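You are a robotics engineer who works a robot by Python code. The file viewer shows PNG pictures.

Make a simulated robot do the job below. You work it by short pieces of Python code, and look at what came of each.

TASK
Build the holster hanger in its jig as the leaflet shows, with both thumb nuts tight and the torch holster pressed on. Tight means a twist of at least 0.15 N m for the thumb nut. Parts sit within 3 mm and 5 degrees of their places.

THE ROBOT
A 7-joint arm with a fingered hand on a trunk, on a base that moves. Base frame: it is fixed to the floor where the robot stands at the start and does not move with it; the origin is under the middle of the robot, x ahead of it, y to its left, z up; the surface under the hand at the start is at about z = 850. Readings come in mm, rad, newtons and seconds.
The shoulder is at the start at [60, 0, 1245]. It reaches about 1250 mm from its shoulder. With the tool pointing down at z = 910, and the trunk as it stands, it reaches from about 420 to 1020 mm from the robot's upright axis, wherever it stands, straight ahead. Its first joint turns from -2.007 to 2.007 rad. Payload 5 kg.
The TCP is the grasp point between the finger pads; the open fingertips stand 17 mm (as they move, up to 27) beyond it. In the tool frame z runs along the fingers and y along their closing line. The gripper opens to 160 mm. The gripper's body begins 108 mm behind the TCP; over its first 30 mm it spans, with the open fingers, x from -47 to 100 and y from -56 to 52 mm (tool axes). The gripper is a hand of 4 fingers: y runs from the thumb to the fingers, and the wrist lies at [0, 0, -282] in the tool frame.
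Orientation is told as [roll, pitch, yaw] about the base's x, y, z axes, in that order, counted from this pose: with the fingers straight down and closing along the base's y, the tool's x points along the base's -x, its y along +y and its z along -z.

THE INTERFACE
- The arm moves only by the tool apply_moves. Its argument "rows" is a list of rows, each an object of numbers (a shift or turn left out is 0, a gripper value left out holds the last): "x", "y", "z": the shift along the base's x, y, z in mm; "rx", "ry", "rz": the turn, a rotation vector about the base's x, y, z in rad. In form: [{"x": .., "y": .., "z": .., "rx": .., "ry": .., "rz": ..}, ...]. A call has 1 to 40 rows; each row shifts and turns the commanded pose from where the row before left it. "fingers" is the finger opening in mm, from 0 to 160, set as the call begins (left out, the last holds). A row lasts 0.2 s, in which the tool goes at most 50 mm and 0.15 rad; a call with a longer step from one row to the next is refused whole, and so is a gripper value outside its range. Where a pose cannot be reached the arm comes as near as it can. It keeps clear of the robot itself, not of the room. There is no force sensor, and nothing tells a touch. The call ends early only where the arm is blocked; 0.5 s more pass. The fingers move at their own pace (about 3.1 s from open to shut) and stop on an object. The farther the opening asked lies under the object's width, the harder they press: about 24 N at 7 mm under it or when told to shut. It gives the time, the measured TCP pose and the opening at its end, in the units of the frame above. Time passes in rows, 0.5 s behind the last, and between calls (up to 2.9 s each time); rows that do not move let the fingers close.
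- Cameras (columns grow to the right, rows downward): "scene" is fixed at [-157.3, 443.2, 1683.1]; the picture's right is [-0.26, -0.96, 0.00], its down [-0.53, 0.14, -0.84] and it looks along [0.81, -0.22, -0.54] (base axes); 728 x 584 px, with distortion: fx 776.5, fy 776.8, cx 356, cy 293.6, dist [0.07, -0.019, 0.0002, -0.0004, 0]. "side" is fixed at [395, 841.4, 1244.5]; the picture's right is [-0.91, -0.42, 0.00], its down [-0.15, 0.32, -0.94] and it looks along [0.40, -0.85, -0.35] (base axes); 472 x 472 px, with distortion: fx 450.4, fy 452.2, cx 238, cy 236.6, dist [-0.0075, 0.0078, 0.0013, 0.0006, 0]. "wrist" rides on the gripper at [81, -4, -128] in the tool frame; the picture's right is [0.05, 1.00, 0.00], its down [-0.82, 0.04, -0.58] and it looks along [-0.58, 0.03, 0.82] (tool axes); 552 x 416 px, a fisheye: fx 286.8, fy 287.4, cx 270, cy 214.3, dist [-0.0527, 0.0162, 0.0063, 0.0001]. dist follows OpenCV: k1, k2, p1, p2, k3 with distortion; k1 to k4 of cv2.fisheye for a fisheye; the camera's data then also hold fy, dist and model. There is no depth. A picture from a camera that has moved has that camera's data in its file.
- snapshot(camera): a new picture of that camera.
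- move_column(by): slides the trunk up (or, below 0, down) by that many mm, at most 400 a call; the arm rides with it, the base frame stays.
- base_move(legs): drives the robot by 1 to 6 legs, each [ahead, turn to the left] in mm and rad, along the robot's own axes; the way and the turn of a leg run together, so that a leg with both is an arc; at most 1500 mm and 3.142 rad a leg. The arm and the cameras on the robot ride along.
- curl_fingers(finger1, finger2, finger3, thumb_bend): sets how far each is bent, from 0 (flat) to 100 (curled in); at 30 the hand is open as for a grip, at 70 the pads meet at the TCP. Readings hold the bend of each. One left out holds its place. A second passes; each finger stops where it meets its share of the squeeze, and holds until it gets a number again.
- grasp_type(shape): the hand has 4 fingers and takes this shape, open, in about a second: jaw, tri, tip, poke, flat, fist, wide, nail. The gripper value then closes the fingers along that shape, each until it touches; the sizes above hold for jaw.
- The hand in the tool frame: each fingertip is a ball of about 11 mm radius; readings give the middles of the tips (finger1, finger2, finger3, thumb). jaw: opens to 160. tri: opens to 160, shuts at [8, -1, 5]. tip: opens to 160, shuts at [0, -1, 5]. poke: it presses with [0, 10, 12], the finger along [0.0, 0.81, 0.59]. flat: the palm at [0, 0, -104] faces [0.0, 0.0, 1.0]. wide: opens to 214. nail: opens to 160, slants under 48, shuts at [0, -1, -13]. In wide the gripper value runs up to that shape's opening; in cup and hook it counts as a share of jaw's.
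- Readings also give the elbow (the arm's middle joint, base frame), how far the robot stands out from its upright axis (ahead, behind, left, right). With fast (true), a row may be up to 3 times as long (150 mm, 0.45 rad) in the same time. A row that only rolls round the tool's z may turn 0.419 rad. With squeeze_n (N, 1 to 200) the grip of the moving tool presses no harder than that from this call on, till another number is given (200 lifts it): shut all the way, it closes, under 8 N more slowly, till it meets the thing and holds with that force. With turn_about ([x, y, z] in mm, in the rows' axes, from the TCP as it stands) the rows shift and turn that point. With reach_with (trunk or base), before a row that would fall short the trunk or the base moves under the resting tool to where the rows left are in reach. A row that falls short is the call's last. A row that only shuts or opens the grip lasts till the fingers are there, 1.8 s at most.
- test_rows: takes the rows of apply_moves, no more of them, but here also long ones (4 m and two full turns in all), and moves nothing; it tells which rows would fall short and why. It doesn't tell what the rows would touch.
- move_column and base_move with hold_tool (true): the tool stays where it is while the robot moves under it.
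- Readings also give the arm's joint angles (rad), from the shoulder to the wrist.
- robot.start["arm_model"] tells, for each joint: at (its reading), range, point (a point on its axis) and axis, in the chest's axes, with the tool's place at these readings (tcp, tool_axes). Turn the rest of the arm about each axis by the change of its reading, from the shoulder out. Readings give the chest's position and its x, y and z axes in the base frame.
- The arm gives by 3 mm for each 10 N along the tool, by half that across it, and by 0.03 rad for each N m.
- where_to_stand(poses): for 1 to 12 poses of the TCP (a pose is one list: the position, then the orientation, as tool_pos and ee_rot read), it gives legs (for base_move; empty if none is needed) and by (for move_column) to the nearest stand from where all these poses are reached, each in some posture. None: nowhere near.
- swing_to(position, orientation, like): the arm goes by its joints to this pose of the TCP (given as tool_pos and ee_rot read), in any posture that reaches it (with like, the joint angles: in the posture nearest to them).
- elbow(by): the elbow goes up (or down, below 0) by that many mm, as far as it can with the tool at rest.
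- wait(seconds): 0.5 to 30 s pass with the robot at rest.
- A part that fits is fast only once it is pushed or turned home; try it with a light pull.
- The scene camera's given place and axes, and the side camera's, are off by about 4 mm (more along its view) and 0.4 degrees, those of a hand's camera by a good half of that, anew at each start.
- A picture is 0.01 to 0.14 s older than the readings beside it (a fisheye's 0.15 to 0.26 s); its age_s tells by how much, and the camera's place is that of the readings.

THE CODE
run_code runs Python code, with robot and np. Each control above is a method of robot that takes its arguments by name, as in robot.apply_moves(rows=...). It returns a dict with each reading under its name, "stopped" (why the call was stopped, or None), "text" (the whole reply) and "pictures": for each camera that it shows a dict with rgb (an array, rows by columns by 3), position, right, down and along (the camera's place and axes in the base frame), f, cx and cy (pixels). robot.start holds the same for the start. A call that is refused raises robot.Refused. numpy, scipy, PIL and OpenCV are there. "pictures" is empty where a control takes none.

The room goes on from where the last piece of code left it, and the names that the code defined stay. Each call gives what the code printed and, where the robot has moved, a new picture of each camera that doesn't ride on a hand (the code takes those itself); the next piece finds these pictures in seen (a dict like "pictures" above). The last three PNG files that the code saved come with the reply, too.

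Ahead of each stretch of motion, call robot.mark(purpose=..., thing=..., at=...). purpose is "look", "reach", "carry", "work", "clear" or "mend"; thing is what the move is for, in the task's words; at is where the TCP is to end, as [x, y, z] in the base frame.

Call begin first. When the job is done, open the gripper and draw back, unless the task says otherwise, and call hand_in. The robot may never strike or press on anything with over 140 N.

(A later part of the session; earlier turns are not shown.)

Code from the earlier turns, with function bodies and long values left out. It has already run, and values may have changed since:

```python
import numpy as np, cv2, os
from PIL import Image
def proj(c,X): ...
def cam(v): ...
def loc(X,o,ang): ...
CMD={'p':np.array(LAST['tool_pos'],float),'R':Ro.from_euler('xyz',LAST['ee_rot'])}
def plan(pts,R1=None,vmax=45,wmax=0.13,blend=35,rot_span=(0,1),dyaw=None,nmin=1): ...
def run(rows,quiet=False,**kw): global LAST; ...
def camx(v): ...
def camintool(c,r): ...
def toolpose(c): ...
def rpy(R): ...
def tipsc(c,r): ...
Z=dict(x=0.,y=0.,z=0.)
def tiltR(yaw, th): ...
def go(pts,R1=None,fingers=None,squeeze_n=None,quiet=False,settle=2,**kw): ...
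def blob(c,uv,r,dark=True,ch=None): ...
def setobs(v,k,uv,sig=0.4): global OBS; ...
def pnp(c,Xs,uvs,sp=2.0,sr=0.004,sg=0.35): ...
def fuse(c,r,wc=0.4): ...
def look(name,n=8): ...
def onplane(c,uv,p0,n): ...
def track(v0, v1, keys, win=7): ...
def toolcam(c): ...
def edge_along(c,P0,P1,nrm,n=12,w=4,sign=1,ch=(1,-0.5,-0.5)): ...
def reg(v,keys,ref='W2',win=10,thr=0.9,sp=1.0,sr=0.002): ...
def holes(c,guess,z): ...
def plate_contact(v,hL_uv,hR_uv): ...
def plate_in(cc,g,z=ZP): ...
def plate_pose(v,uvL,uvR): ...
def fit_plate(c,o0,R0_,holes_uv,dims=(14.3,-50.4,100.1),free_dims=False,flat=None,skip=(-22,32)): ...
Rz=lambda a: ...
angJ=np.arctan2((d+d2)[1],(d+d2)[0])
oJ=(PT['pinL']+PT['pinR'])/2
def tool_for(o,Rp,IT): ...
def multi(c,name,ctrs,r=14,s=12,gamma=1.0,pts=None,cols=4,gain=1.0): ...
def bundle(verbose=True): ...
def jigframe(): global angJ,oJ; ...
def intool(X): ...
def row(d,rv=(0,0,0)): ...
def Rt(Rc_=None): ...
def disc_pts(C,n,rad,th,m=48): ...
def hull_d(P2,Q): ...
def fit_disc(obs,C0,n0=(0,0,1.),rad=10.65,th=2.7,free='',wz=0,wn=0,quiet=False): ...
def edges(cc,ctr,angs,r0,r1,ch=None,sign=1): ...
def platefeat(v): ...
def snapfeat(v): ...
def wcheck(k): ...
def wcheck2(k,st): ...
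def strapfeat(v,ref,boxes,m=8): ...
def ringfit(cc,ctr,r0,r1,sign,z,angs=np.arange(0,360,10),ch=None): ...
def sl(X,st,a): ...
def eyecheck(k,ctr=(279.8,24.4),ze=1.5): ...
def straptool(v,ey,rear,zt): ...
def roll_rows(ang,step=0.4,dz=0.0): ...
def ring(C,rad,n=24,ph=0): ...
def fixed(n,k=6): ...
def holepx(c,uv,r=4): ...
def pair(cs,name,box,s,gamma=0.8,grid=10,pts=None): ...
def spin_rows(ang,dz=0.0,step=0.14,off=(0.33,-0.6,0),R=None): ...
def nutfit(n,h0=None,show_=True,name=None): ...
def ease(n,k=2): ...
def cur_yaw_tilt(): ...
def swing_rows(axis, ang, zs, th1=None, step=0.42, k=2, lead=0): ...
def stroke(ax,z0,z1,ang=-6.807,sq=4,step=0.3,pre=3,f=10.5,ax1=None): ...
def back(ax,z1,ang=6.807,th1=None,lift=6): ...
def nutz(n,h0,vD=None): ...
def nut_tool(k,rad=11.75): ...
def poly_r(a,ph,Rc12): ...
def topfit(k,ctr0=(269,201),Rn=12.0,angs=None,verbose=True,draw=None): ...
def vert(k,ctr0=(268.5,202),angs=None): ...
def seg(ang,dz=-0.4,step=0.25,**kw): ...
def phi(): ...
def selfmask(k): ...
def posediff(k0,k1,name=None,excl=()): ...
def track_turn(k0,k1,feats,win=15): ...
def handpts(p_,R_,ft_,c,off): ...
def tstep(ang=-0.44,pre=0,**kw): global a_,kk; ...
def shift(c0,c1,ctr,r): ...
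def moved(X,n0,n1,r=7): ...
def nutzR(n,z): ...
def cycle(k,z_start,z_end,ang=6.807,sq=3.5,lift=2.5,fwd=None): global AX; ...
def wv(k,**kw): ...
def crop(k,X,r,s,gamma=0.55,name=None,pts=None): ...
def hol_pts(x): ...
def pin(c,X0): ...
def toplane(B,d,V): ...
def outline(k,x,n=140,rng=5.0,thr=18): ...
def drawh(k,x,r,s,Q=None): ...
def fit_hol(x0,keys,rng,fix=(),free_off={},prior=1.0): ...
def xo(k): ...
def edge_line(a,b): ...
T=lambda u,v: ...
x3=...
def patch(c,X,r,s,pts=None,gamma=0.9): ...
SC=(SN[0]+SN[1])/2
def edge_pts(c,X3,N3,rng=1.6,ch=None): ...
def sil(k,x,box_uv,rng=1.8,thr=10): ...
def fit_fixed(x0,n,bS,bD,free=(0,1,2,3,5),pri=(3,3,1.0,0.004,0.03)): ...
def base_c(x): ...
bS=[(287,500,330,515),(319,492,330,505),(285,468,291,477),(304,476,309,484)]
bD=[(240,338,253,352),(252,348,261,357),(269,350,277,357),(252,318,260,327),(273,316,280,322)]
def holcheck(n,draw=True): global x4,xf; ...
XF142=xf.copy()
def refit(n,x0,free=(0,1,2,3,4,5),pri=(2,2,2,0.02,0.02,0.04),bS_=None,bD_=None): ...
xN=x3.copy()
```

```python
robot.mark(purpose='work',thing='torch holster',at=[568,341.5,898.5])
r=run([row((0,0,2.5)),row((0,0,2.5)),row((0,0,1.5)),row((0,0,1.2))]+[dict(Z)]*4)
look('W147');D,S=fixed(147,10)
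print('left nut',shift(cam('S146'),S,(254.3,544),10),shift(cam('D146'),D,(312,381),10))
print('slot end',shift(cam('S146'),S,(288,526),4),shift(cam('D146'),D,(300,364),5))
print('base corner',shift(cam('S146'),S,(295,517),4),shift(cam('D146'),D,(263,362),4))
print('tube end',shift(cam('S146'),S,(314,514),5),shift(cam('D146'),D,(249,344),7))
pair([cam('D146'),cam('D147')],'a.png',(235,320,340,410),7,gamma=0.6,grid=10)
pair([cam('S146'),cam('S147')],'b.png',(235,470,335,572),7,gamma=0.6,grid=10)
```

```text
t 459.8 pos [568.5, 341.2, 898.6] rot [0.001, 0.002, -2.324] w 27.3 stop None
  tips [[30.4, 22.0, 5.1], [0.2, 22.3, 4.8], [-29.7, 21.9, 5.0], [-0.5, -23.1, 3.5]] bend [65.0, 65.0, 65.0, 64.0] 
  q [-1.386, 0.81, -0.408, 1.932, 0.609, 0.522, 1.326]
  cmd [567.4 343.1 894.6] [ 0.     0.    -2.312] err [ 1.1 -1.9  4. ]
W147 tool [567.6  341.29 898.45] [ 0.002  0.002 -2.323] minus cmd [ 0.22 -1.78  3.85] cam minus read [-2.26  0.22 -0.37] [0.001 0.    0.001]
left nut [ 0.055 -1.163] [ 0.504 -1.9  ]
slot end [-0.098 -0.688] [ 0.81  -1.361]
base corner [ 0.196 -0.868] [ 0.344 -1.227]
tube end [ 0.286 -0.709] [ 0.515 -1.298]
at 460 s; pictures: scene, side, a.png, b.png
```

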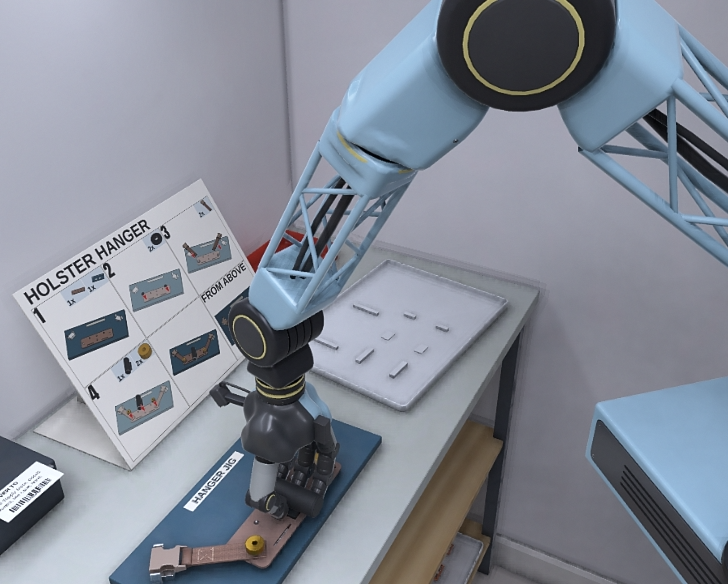

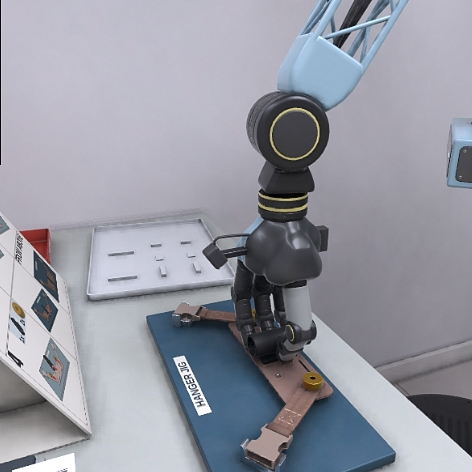

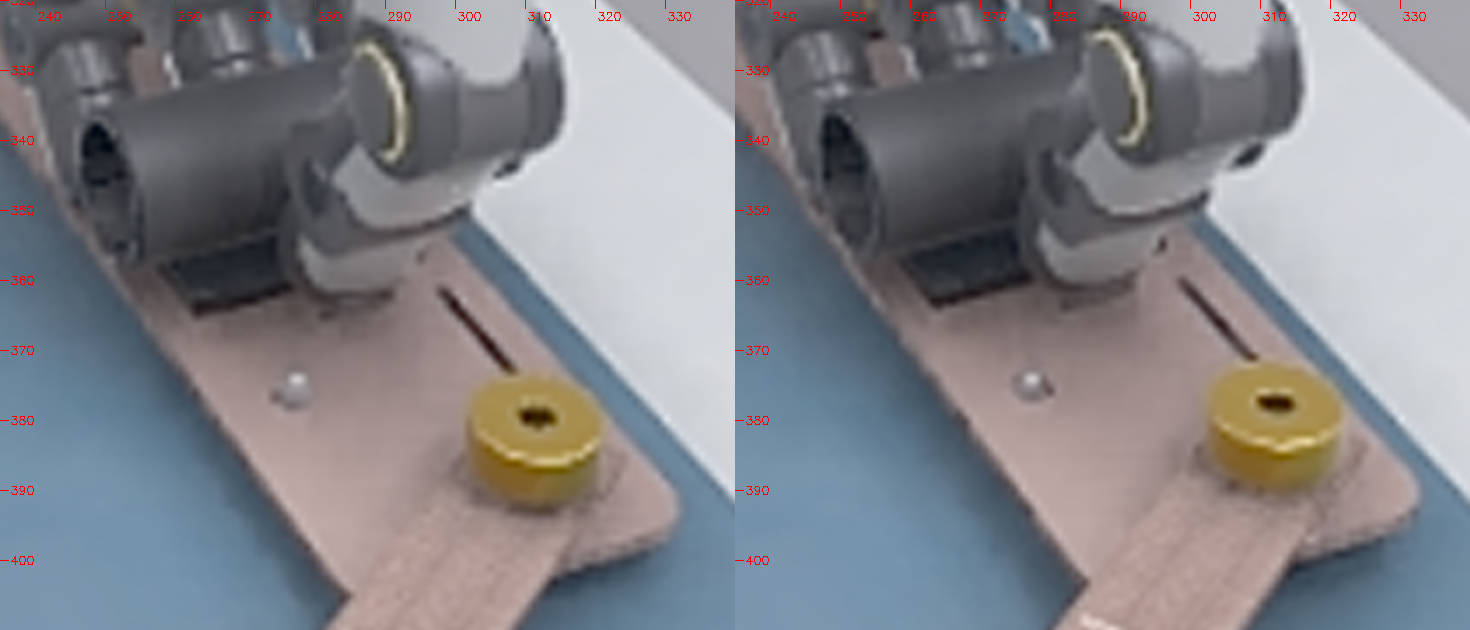

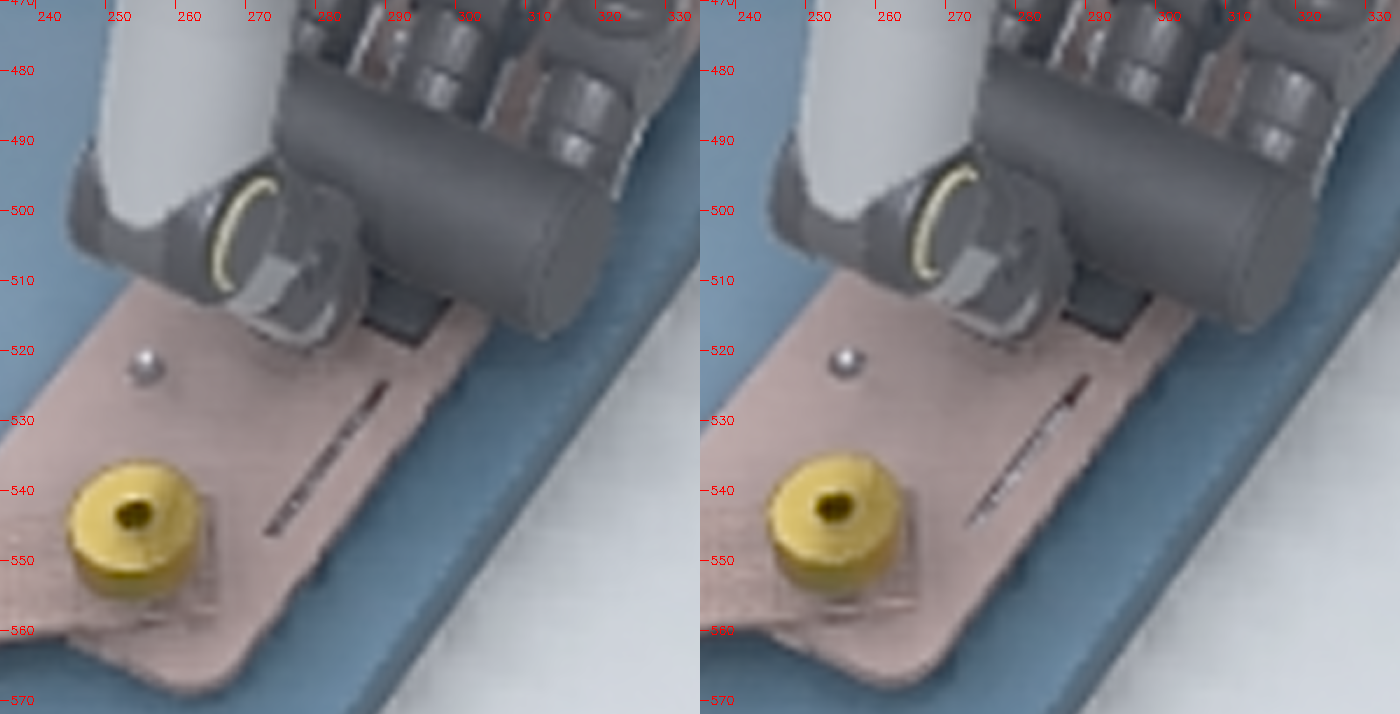

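```python
robot.mark(purpose='carry',thing='holster hanger',at=[568,341.5,896])
r=run([row((0,0,-1.3)),row((0,0,-1.3)),row((0,0,-0.9))]+[dict(Z)]*2)
robot.mark(purpose='clear',thing='torch holster',at=[568,341.5,945])
r=run([dict(Z)]*2+[row((0,0,4)),row((0,0,9)),row((0,0,14)),row((0,0,14)),row((0,0,8))]+[dict(Z)]*3,fingers=43)
look('W148');D,S=fixed(148,12)
Image.fromarray(np.hstack([drawh(k,xN,45,8.5) for k in ('S148','D148')])).save('b.png')
Image.fromarray(np.clip(cam('W148')['rgb'],0,255).astype(np.uint8)).resize((1104,832)).save('a.png')
```

```text
t 460.9 pos [568.0, 342.0, 894.9] rot [0.005, 0.003, -2.325] w 27.3 stop None
  tips [[30.4, 22.0, 5.1], [0.2, 22.3, 4.8], [-29.7, 21.9, 5.0], [-0.5, -23.1, 3.5]] bend [65.0, 65.0, 65.0, 64.0] 
  q [-1.388, 0.815, -0.408, 1.929, 0.609, 0.52, 1.33]
  cmd [567.4 343.1 891.1] [ 0.     0.    -2.312] err [ 0.6 -1.1  3.8]
t 464.1 pos [567.8, 341.4, 942.8] rot [0.0, 0.0, -2.325] w 43.4 stop None
  tips [[29.7, 32.4, 5.3], [0.6, 32.4, 5.8], [-29.7, 32.1, 6.1], [0.2, -34.8, 3.9]] bend [59.0, 59.0, 59.0, 59.0] 
  q [-1.435, 0.745, -0.473, 1.939, 0.585, 0.593, 1.346]
  cmd [567.4 343.1 940.1] [ 0.     0.    -2.312] err [ 0.4 -1.7  2.7]
W148 tool [567.62 341.25 942.7 ] [ 0.001  0.001 -2.325] minus cmd [ 0.24 -1.82  2.6 ] cam minus read [-0.44 -0.37 -0.24] [0.001 0.002 0.001]
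at 464 s; pictures: scene, side, b.png, a.png
```

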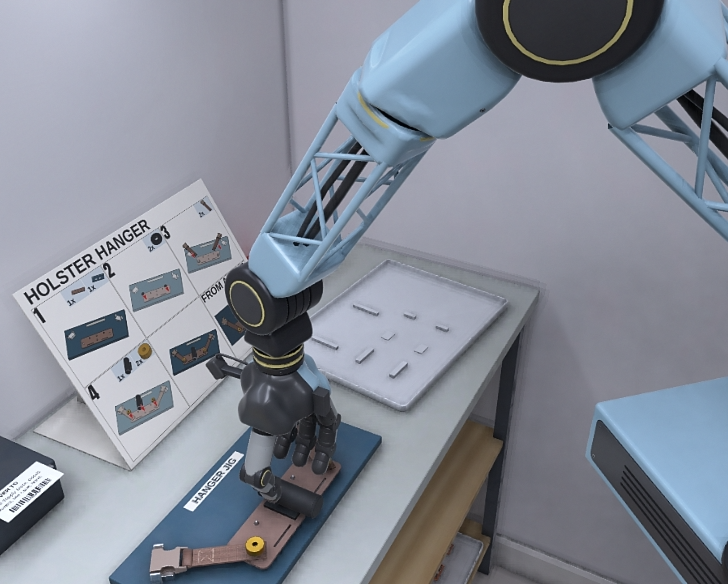

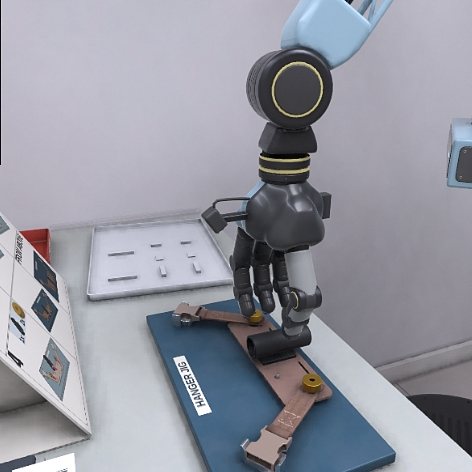

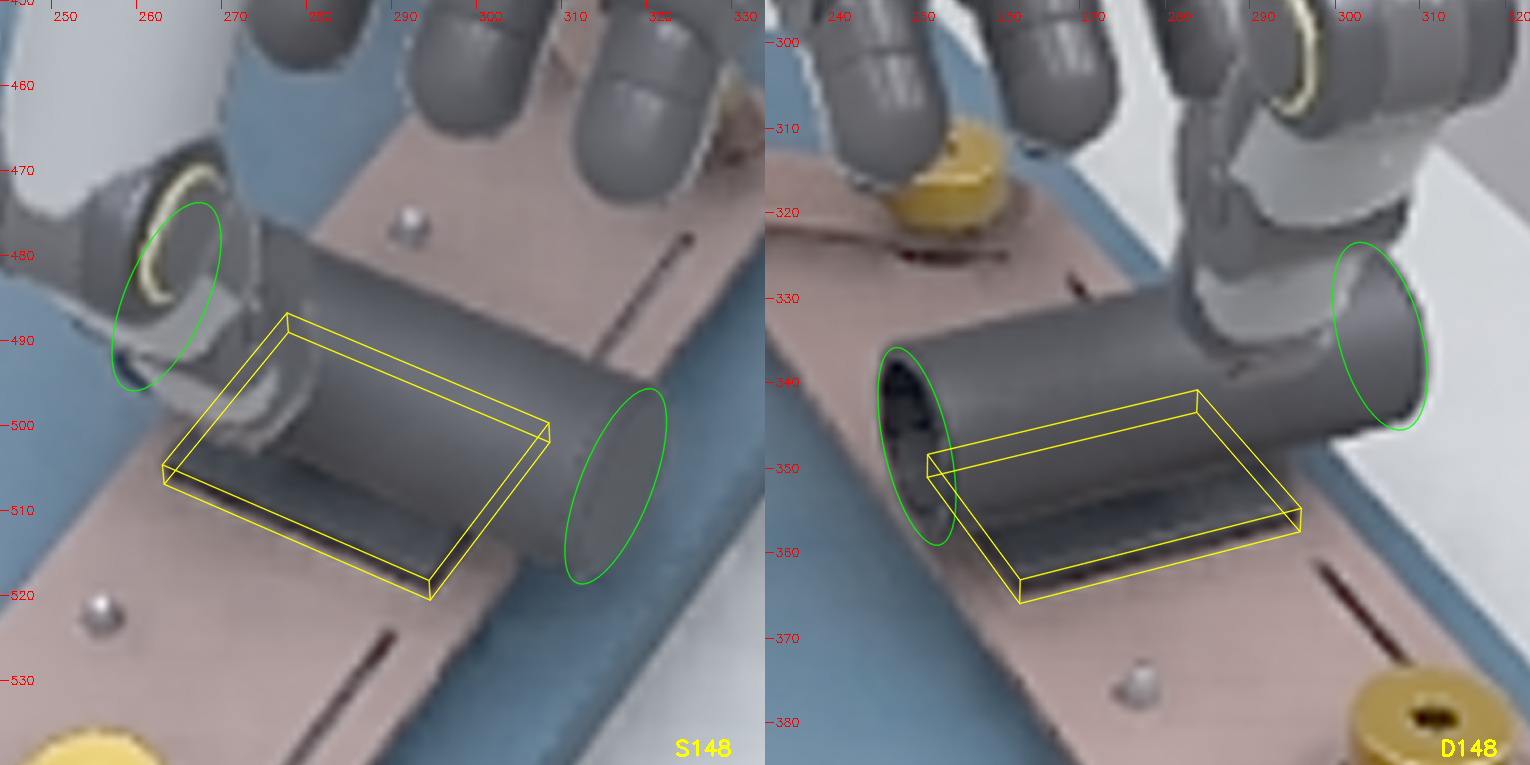

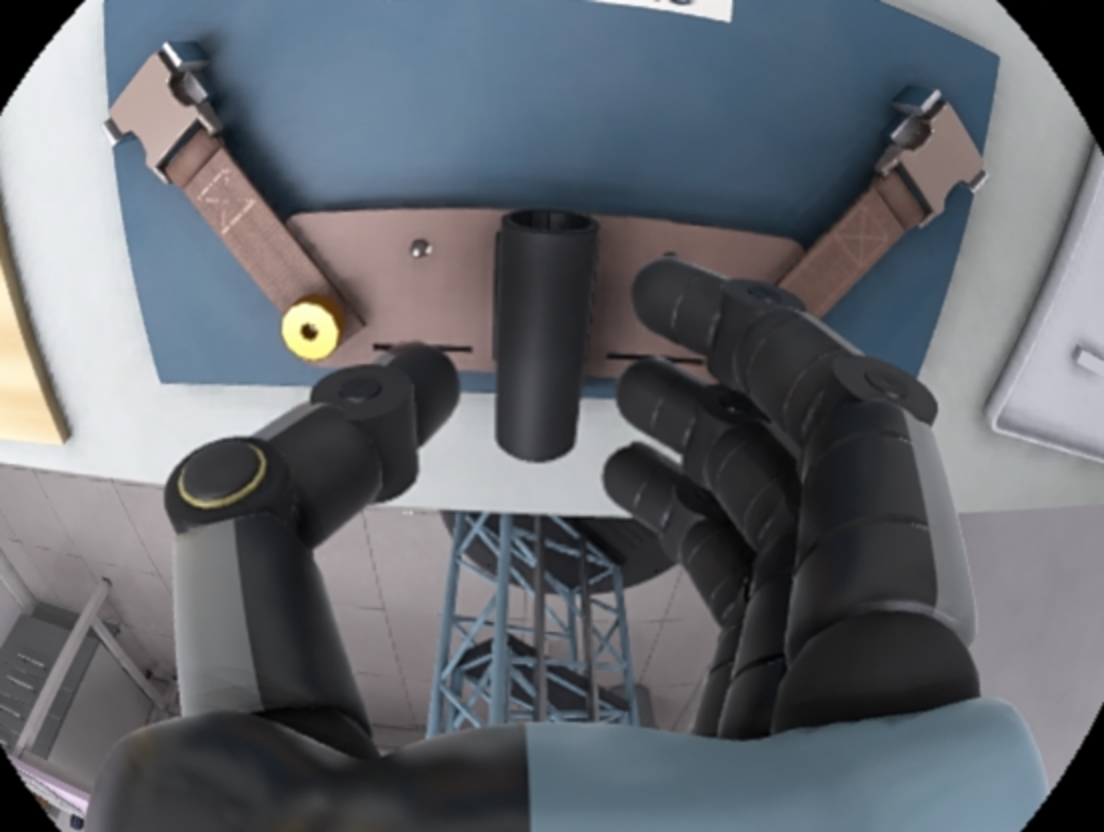

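```python
p0=CMD['p'].copy()
tgt=p0+np.array([-20,-60,150.])
robot.mark(purpose='clear',thing='torch holster',at=[float(v) for v in tgt])
rows=plan([p0+[0,0,50.],tgt],None)
print(robot.test_rows(rows=rows)['text'][:400])
r=go([p0+[0,0,50.],tgt],fingers=120)
```

```text
every row is in reach
fingertips at the last pose, as now bent (base frame): [[592.0, 281.0, 1088.0], [571.0, 259.0, 1088.0], [551.0, 237.0, 1088.0], [522.0, 305.0, 1089.0]]
t 466.3 pos [548.1, 281.0, 1093.6] rot [0.0, 0.0, -2.325] w 118.9 stop None
  tips [[29.8, 69.6, 6.9], [-0.1, 69.7, 6.5], [-29.9, 70.1, 7.3], [0.3, -72.0, 3.5]] bend [40.0, 40.0, 40.0, 41.0] 
  q [-1.492, 0.412, -0.534, 2.066, 0.309, 0.735, 1.539]
  cmd [ 547.4  283.1 1090.1] [ 0.     0.    -2.312] err [ 0.7 -2.1  3.5]
at 466 s; pictures: scene, side
```

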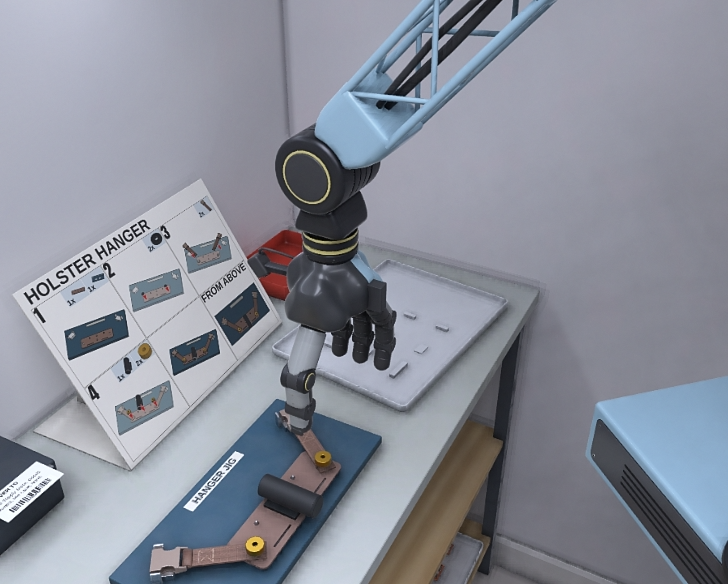

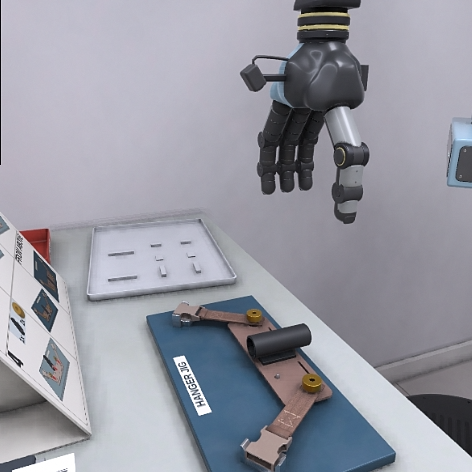

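```python
from PIL import Image
w=robot.snapshot(camera='wrist')['pictures']['wrist']['rgb']
Image.fromarray(np.asarray(w).astype('uint8')).resize((1104,832),Image.LANCZOS).save('finalW.png')
s=np.asarray(seen['scene']['rgb']).astype('uint8')
a=Image.fromarray(s[390:584,100:400]).resize((1200,776),Image.LANCZOS);a.save('finalS.png')
b=Image.fromarray(s[170:480,5:295]).resize((1160,1240),Image.LANCZOS);b.save('finalL.png')
```

```text
at 466 s; pictures: finalW.png, finalS.png, finalL.png
```

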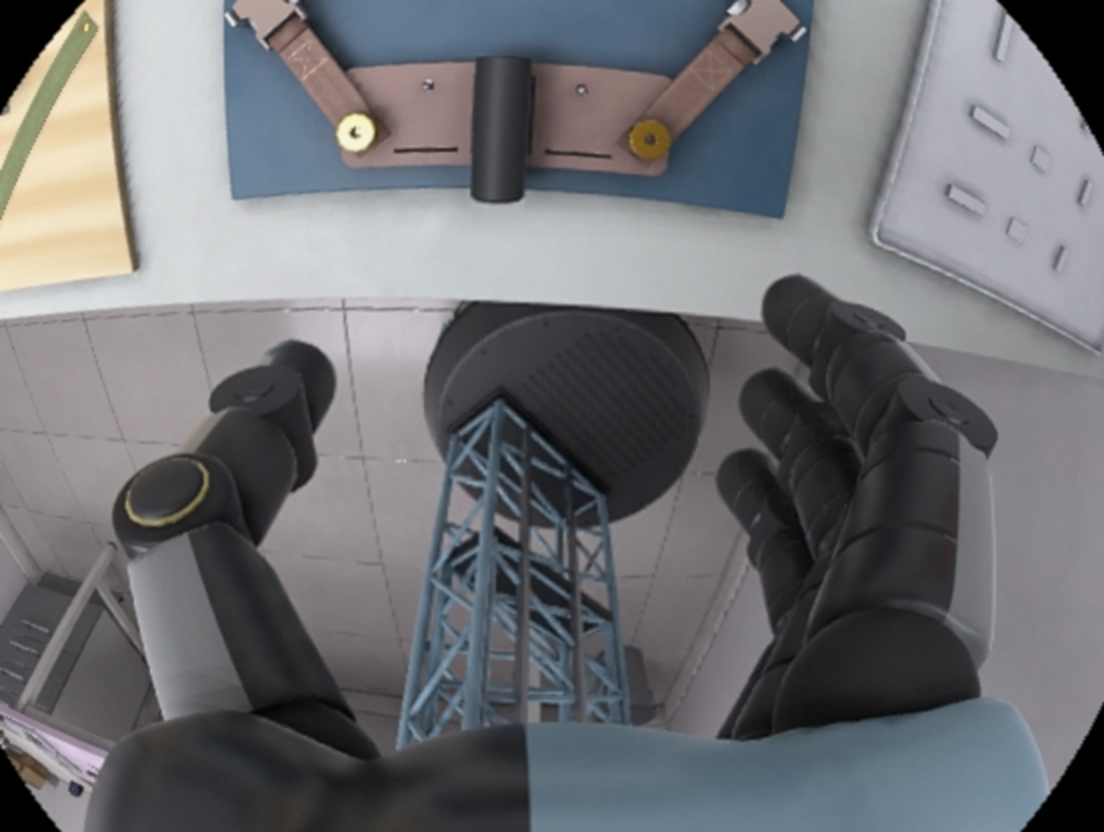

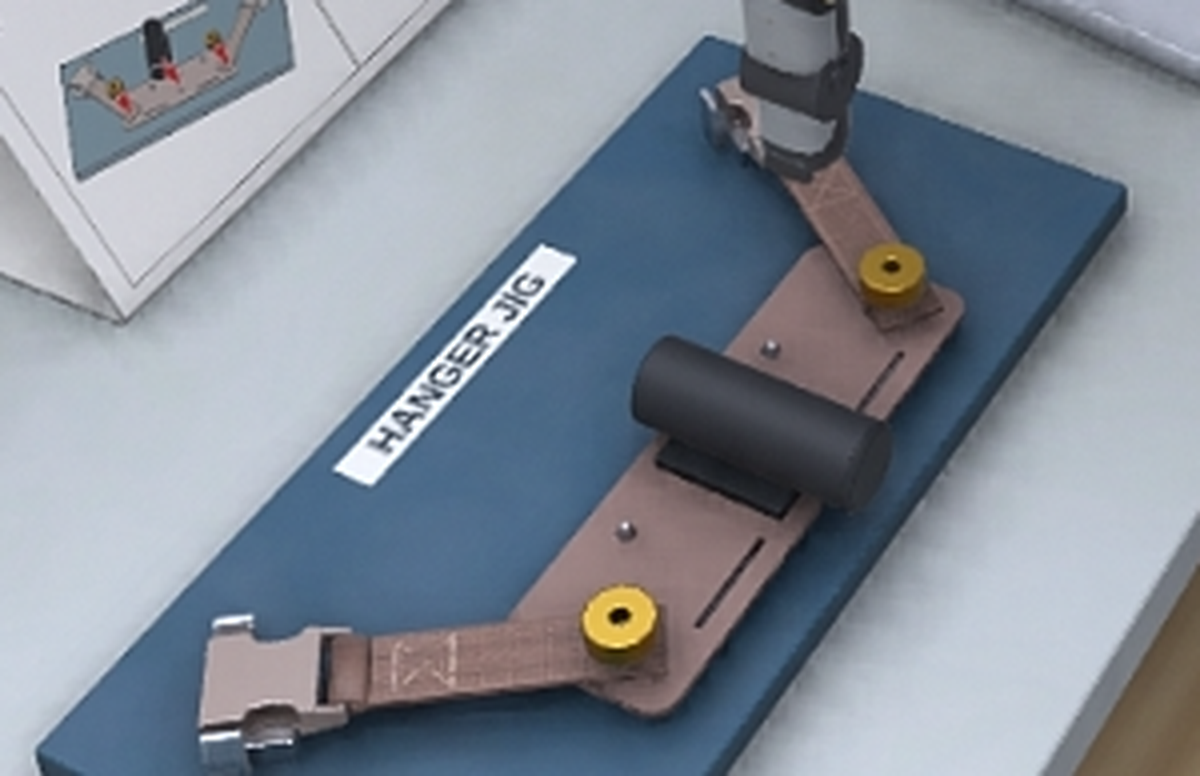

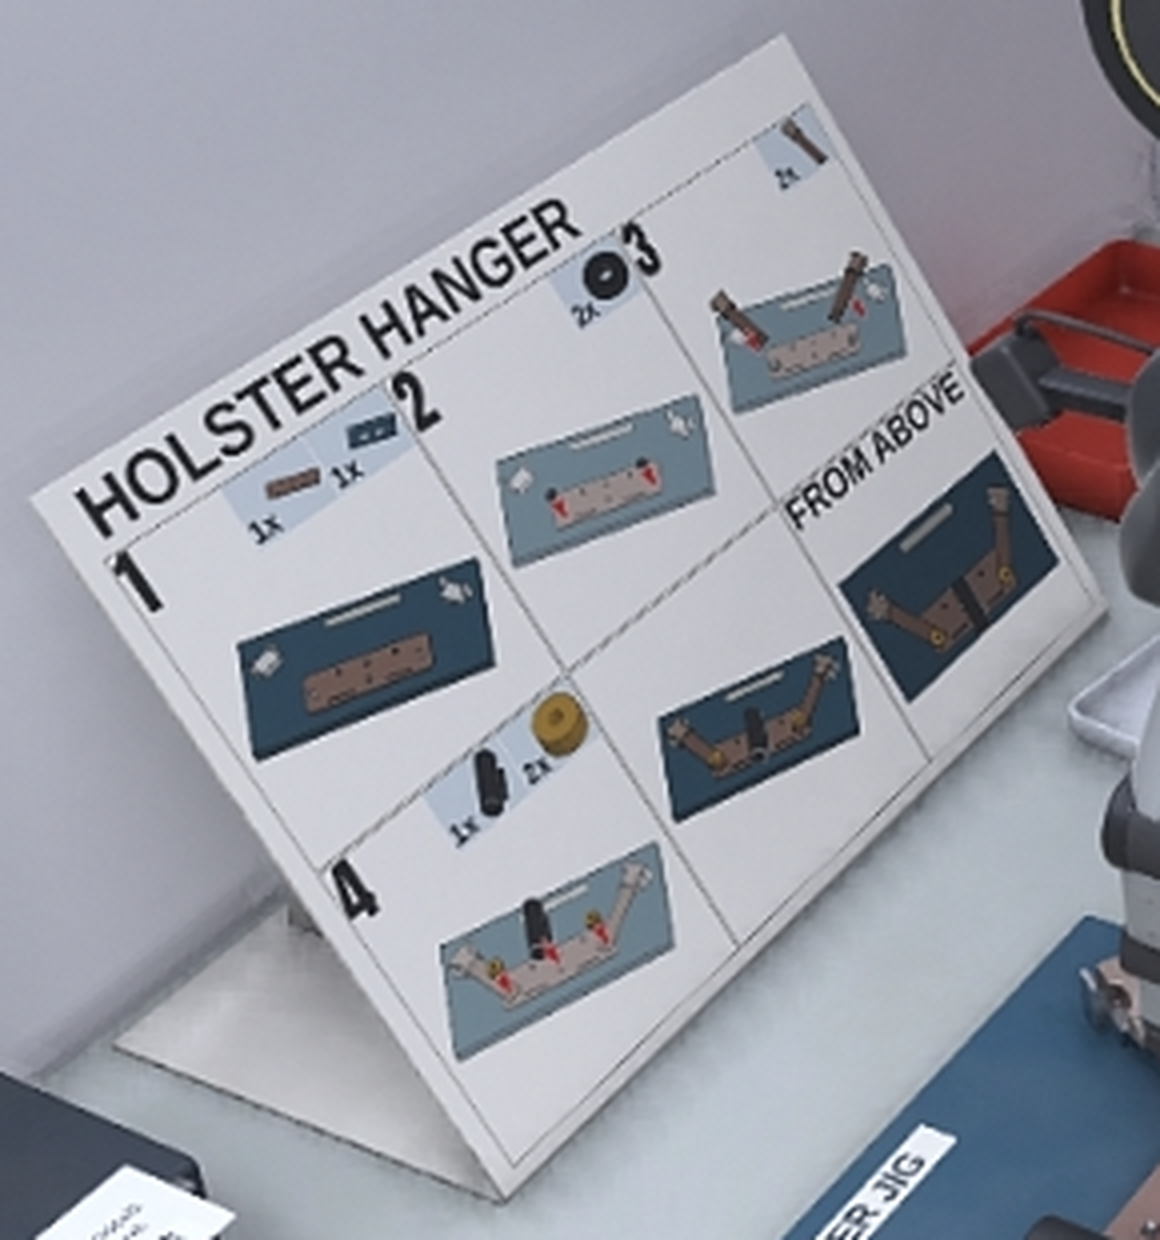

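Request:
hand_in()

```text
Handed in.
```

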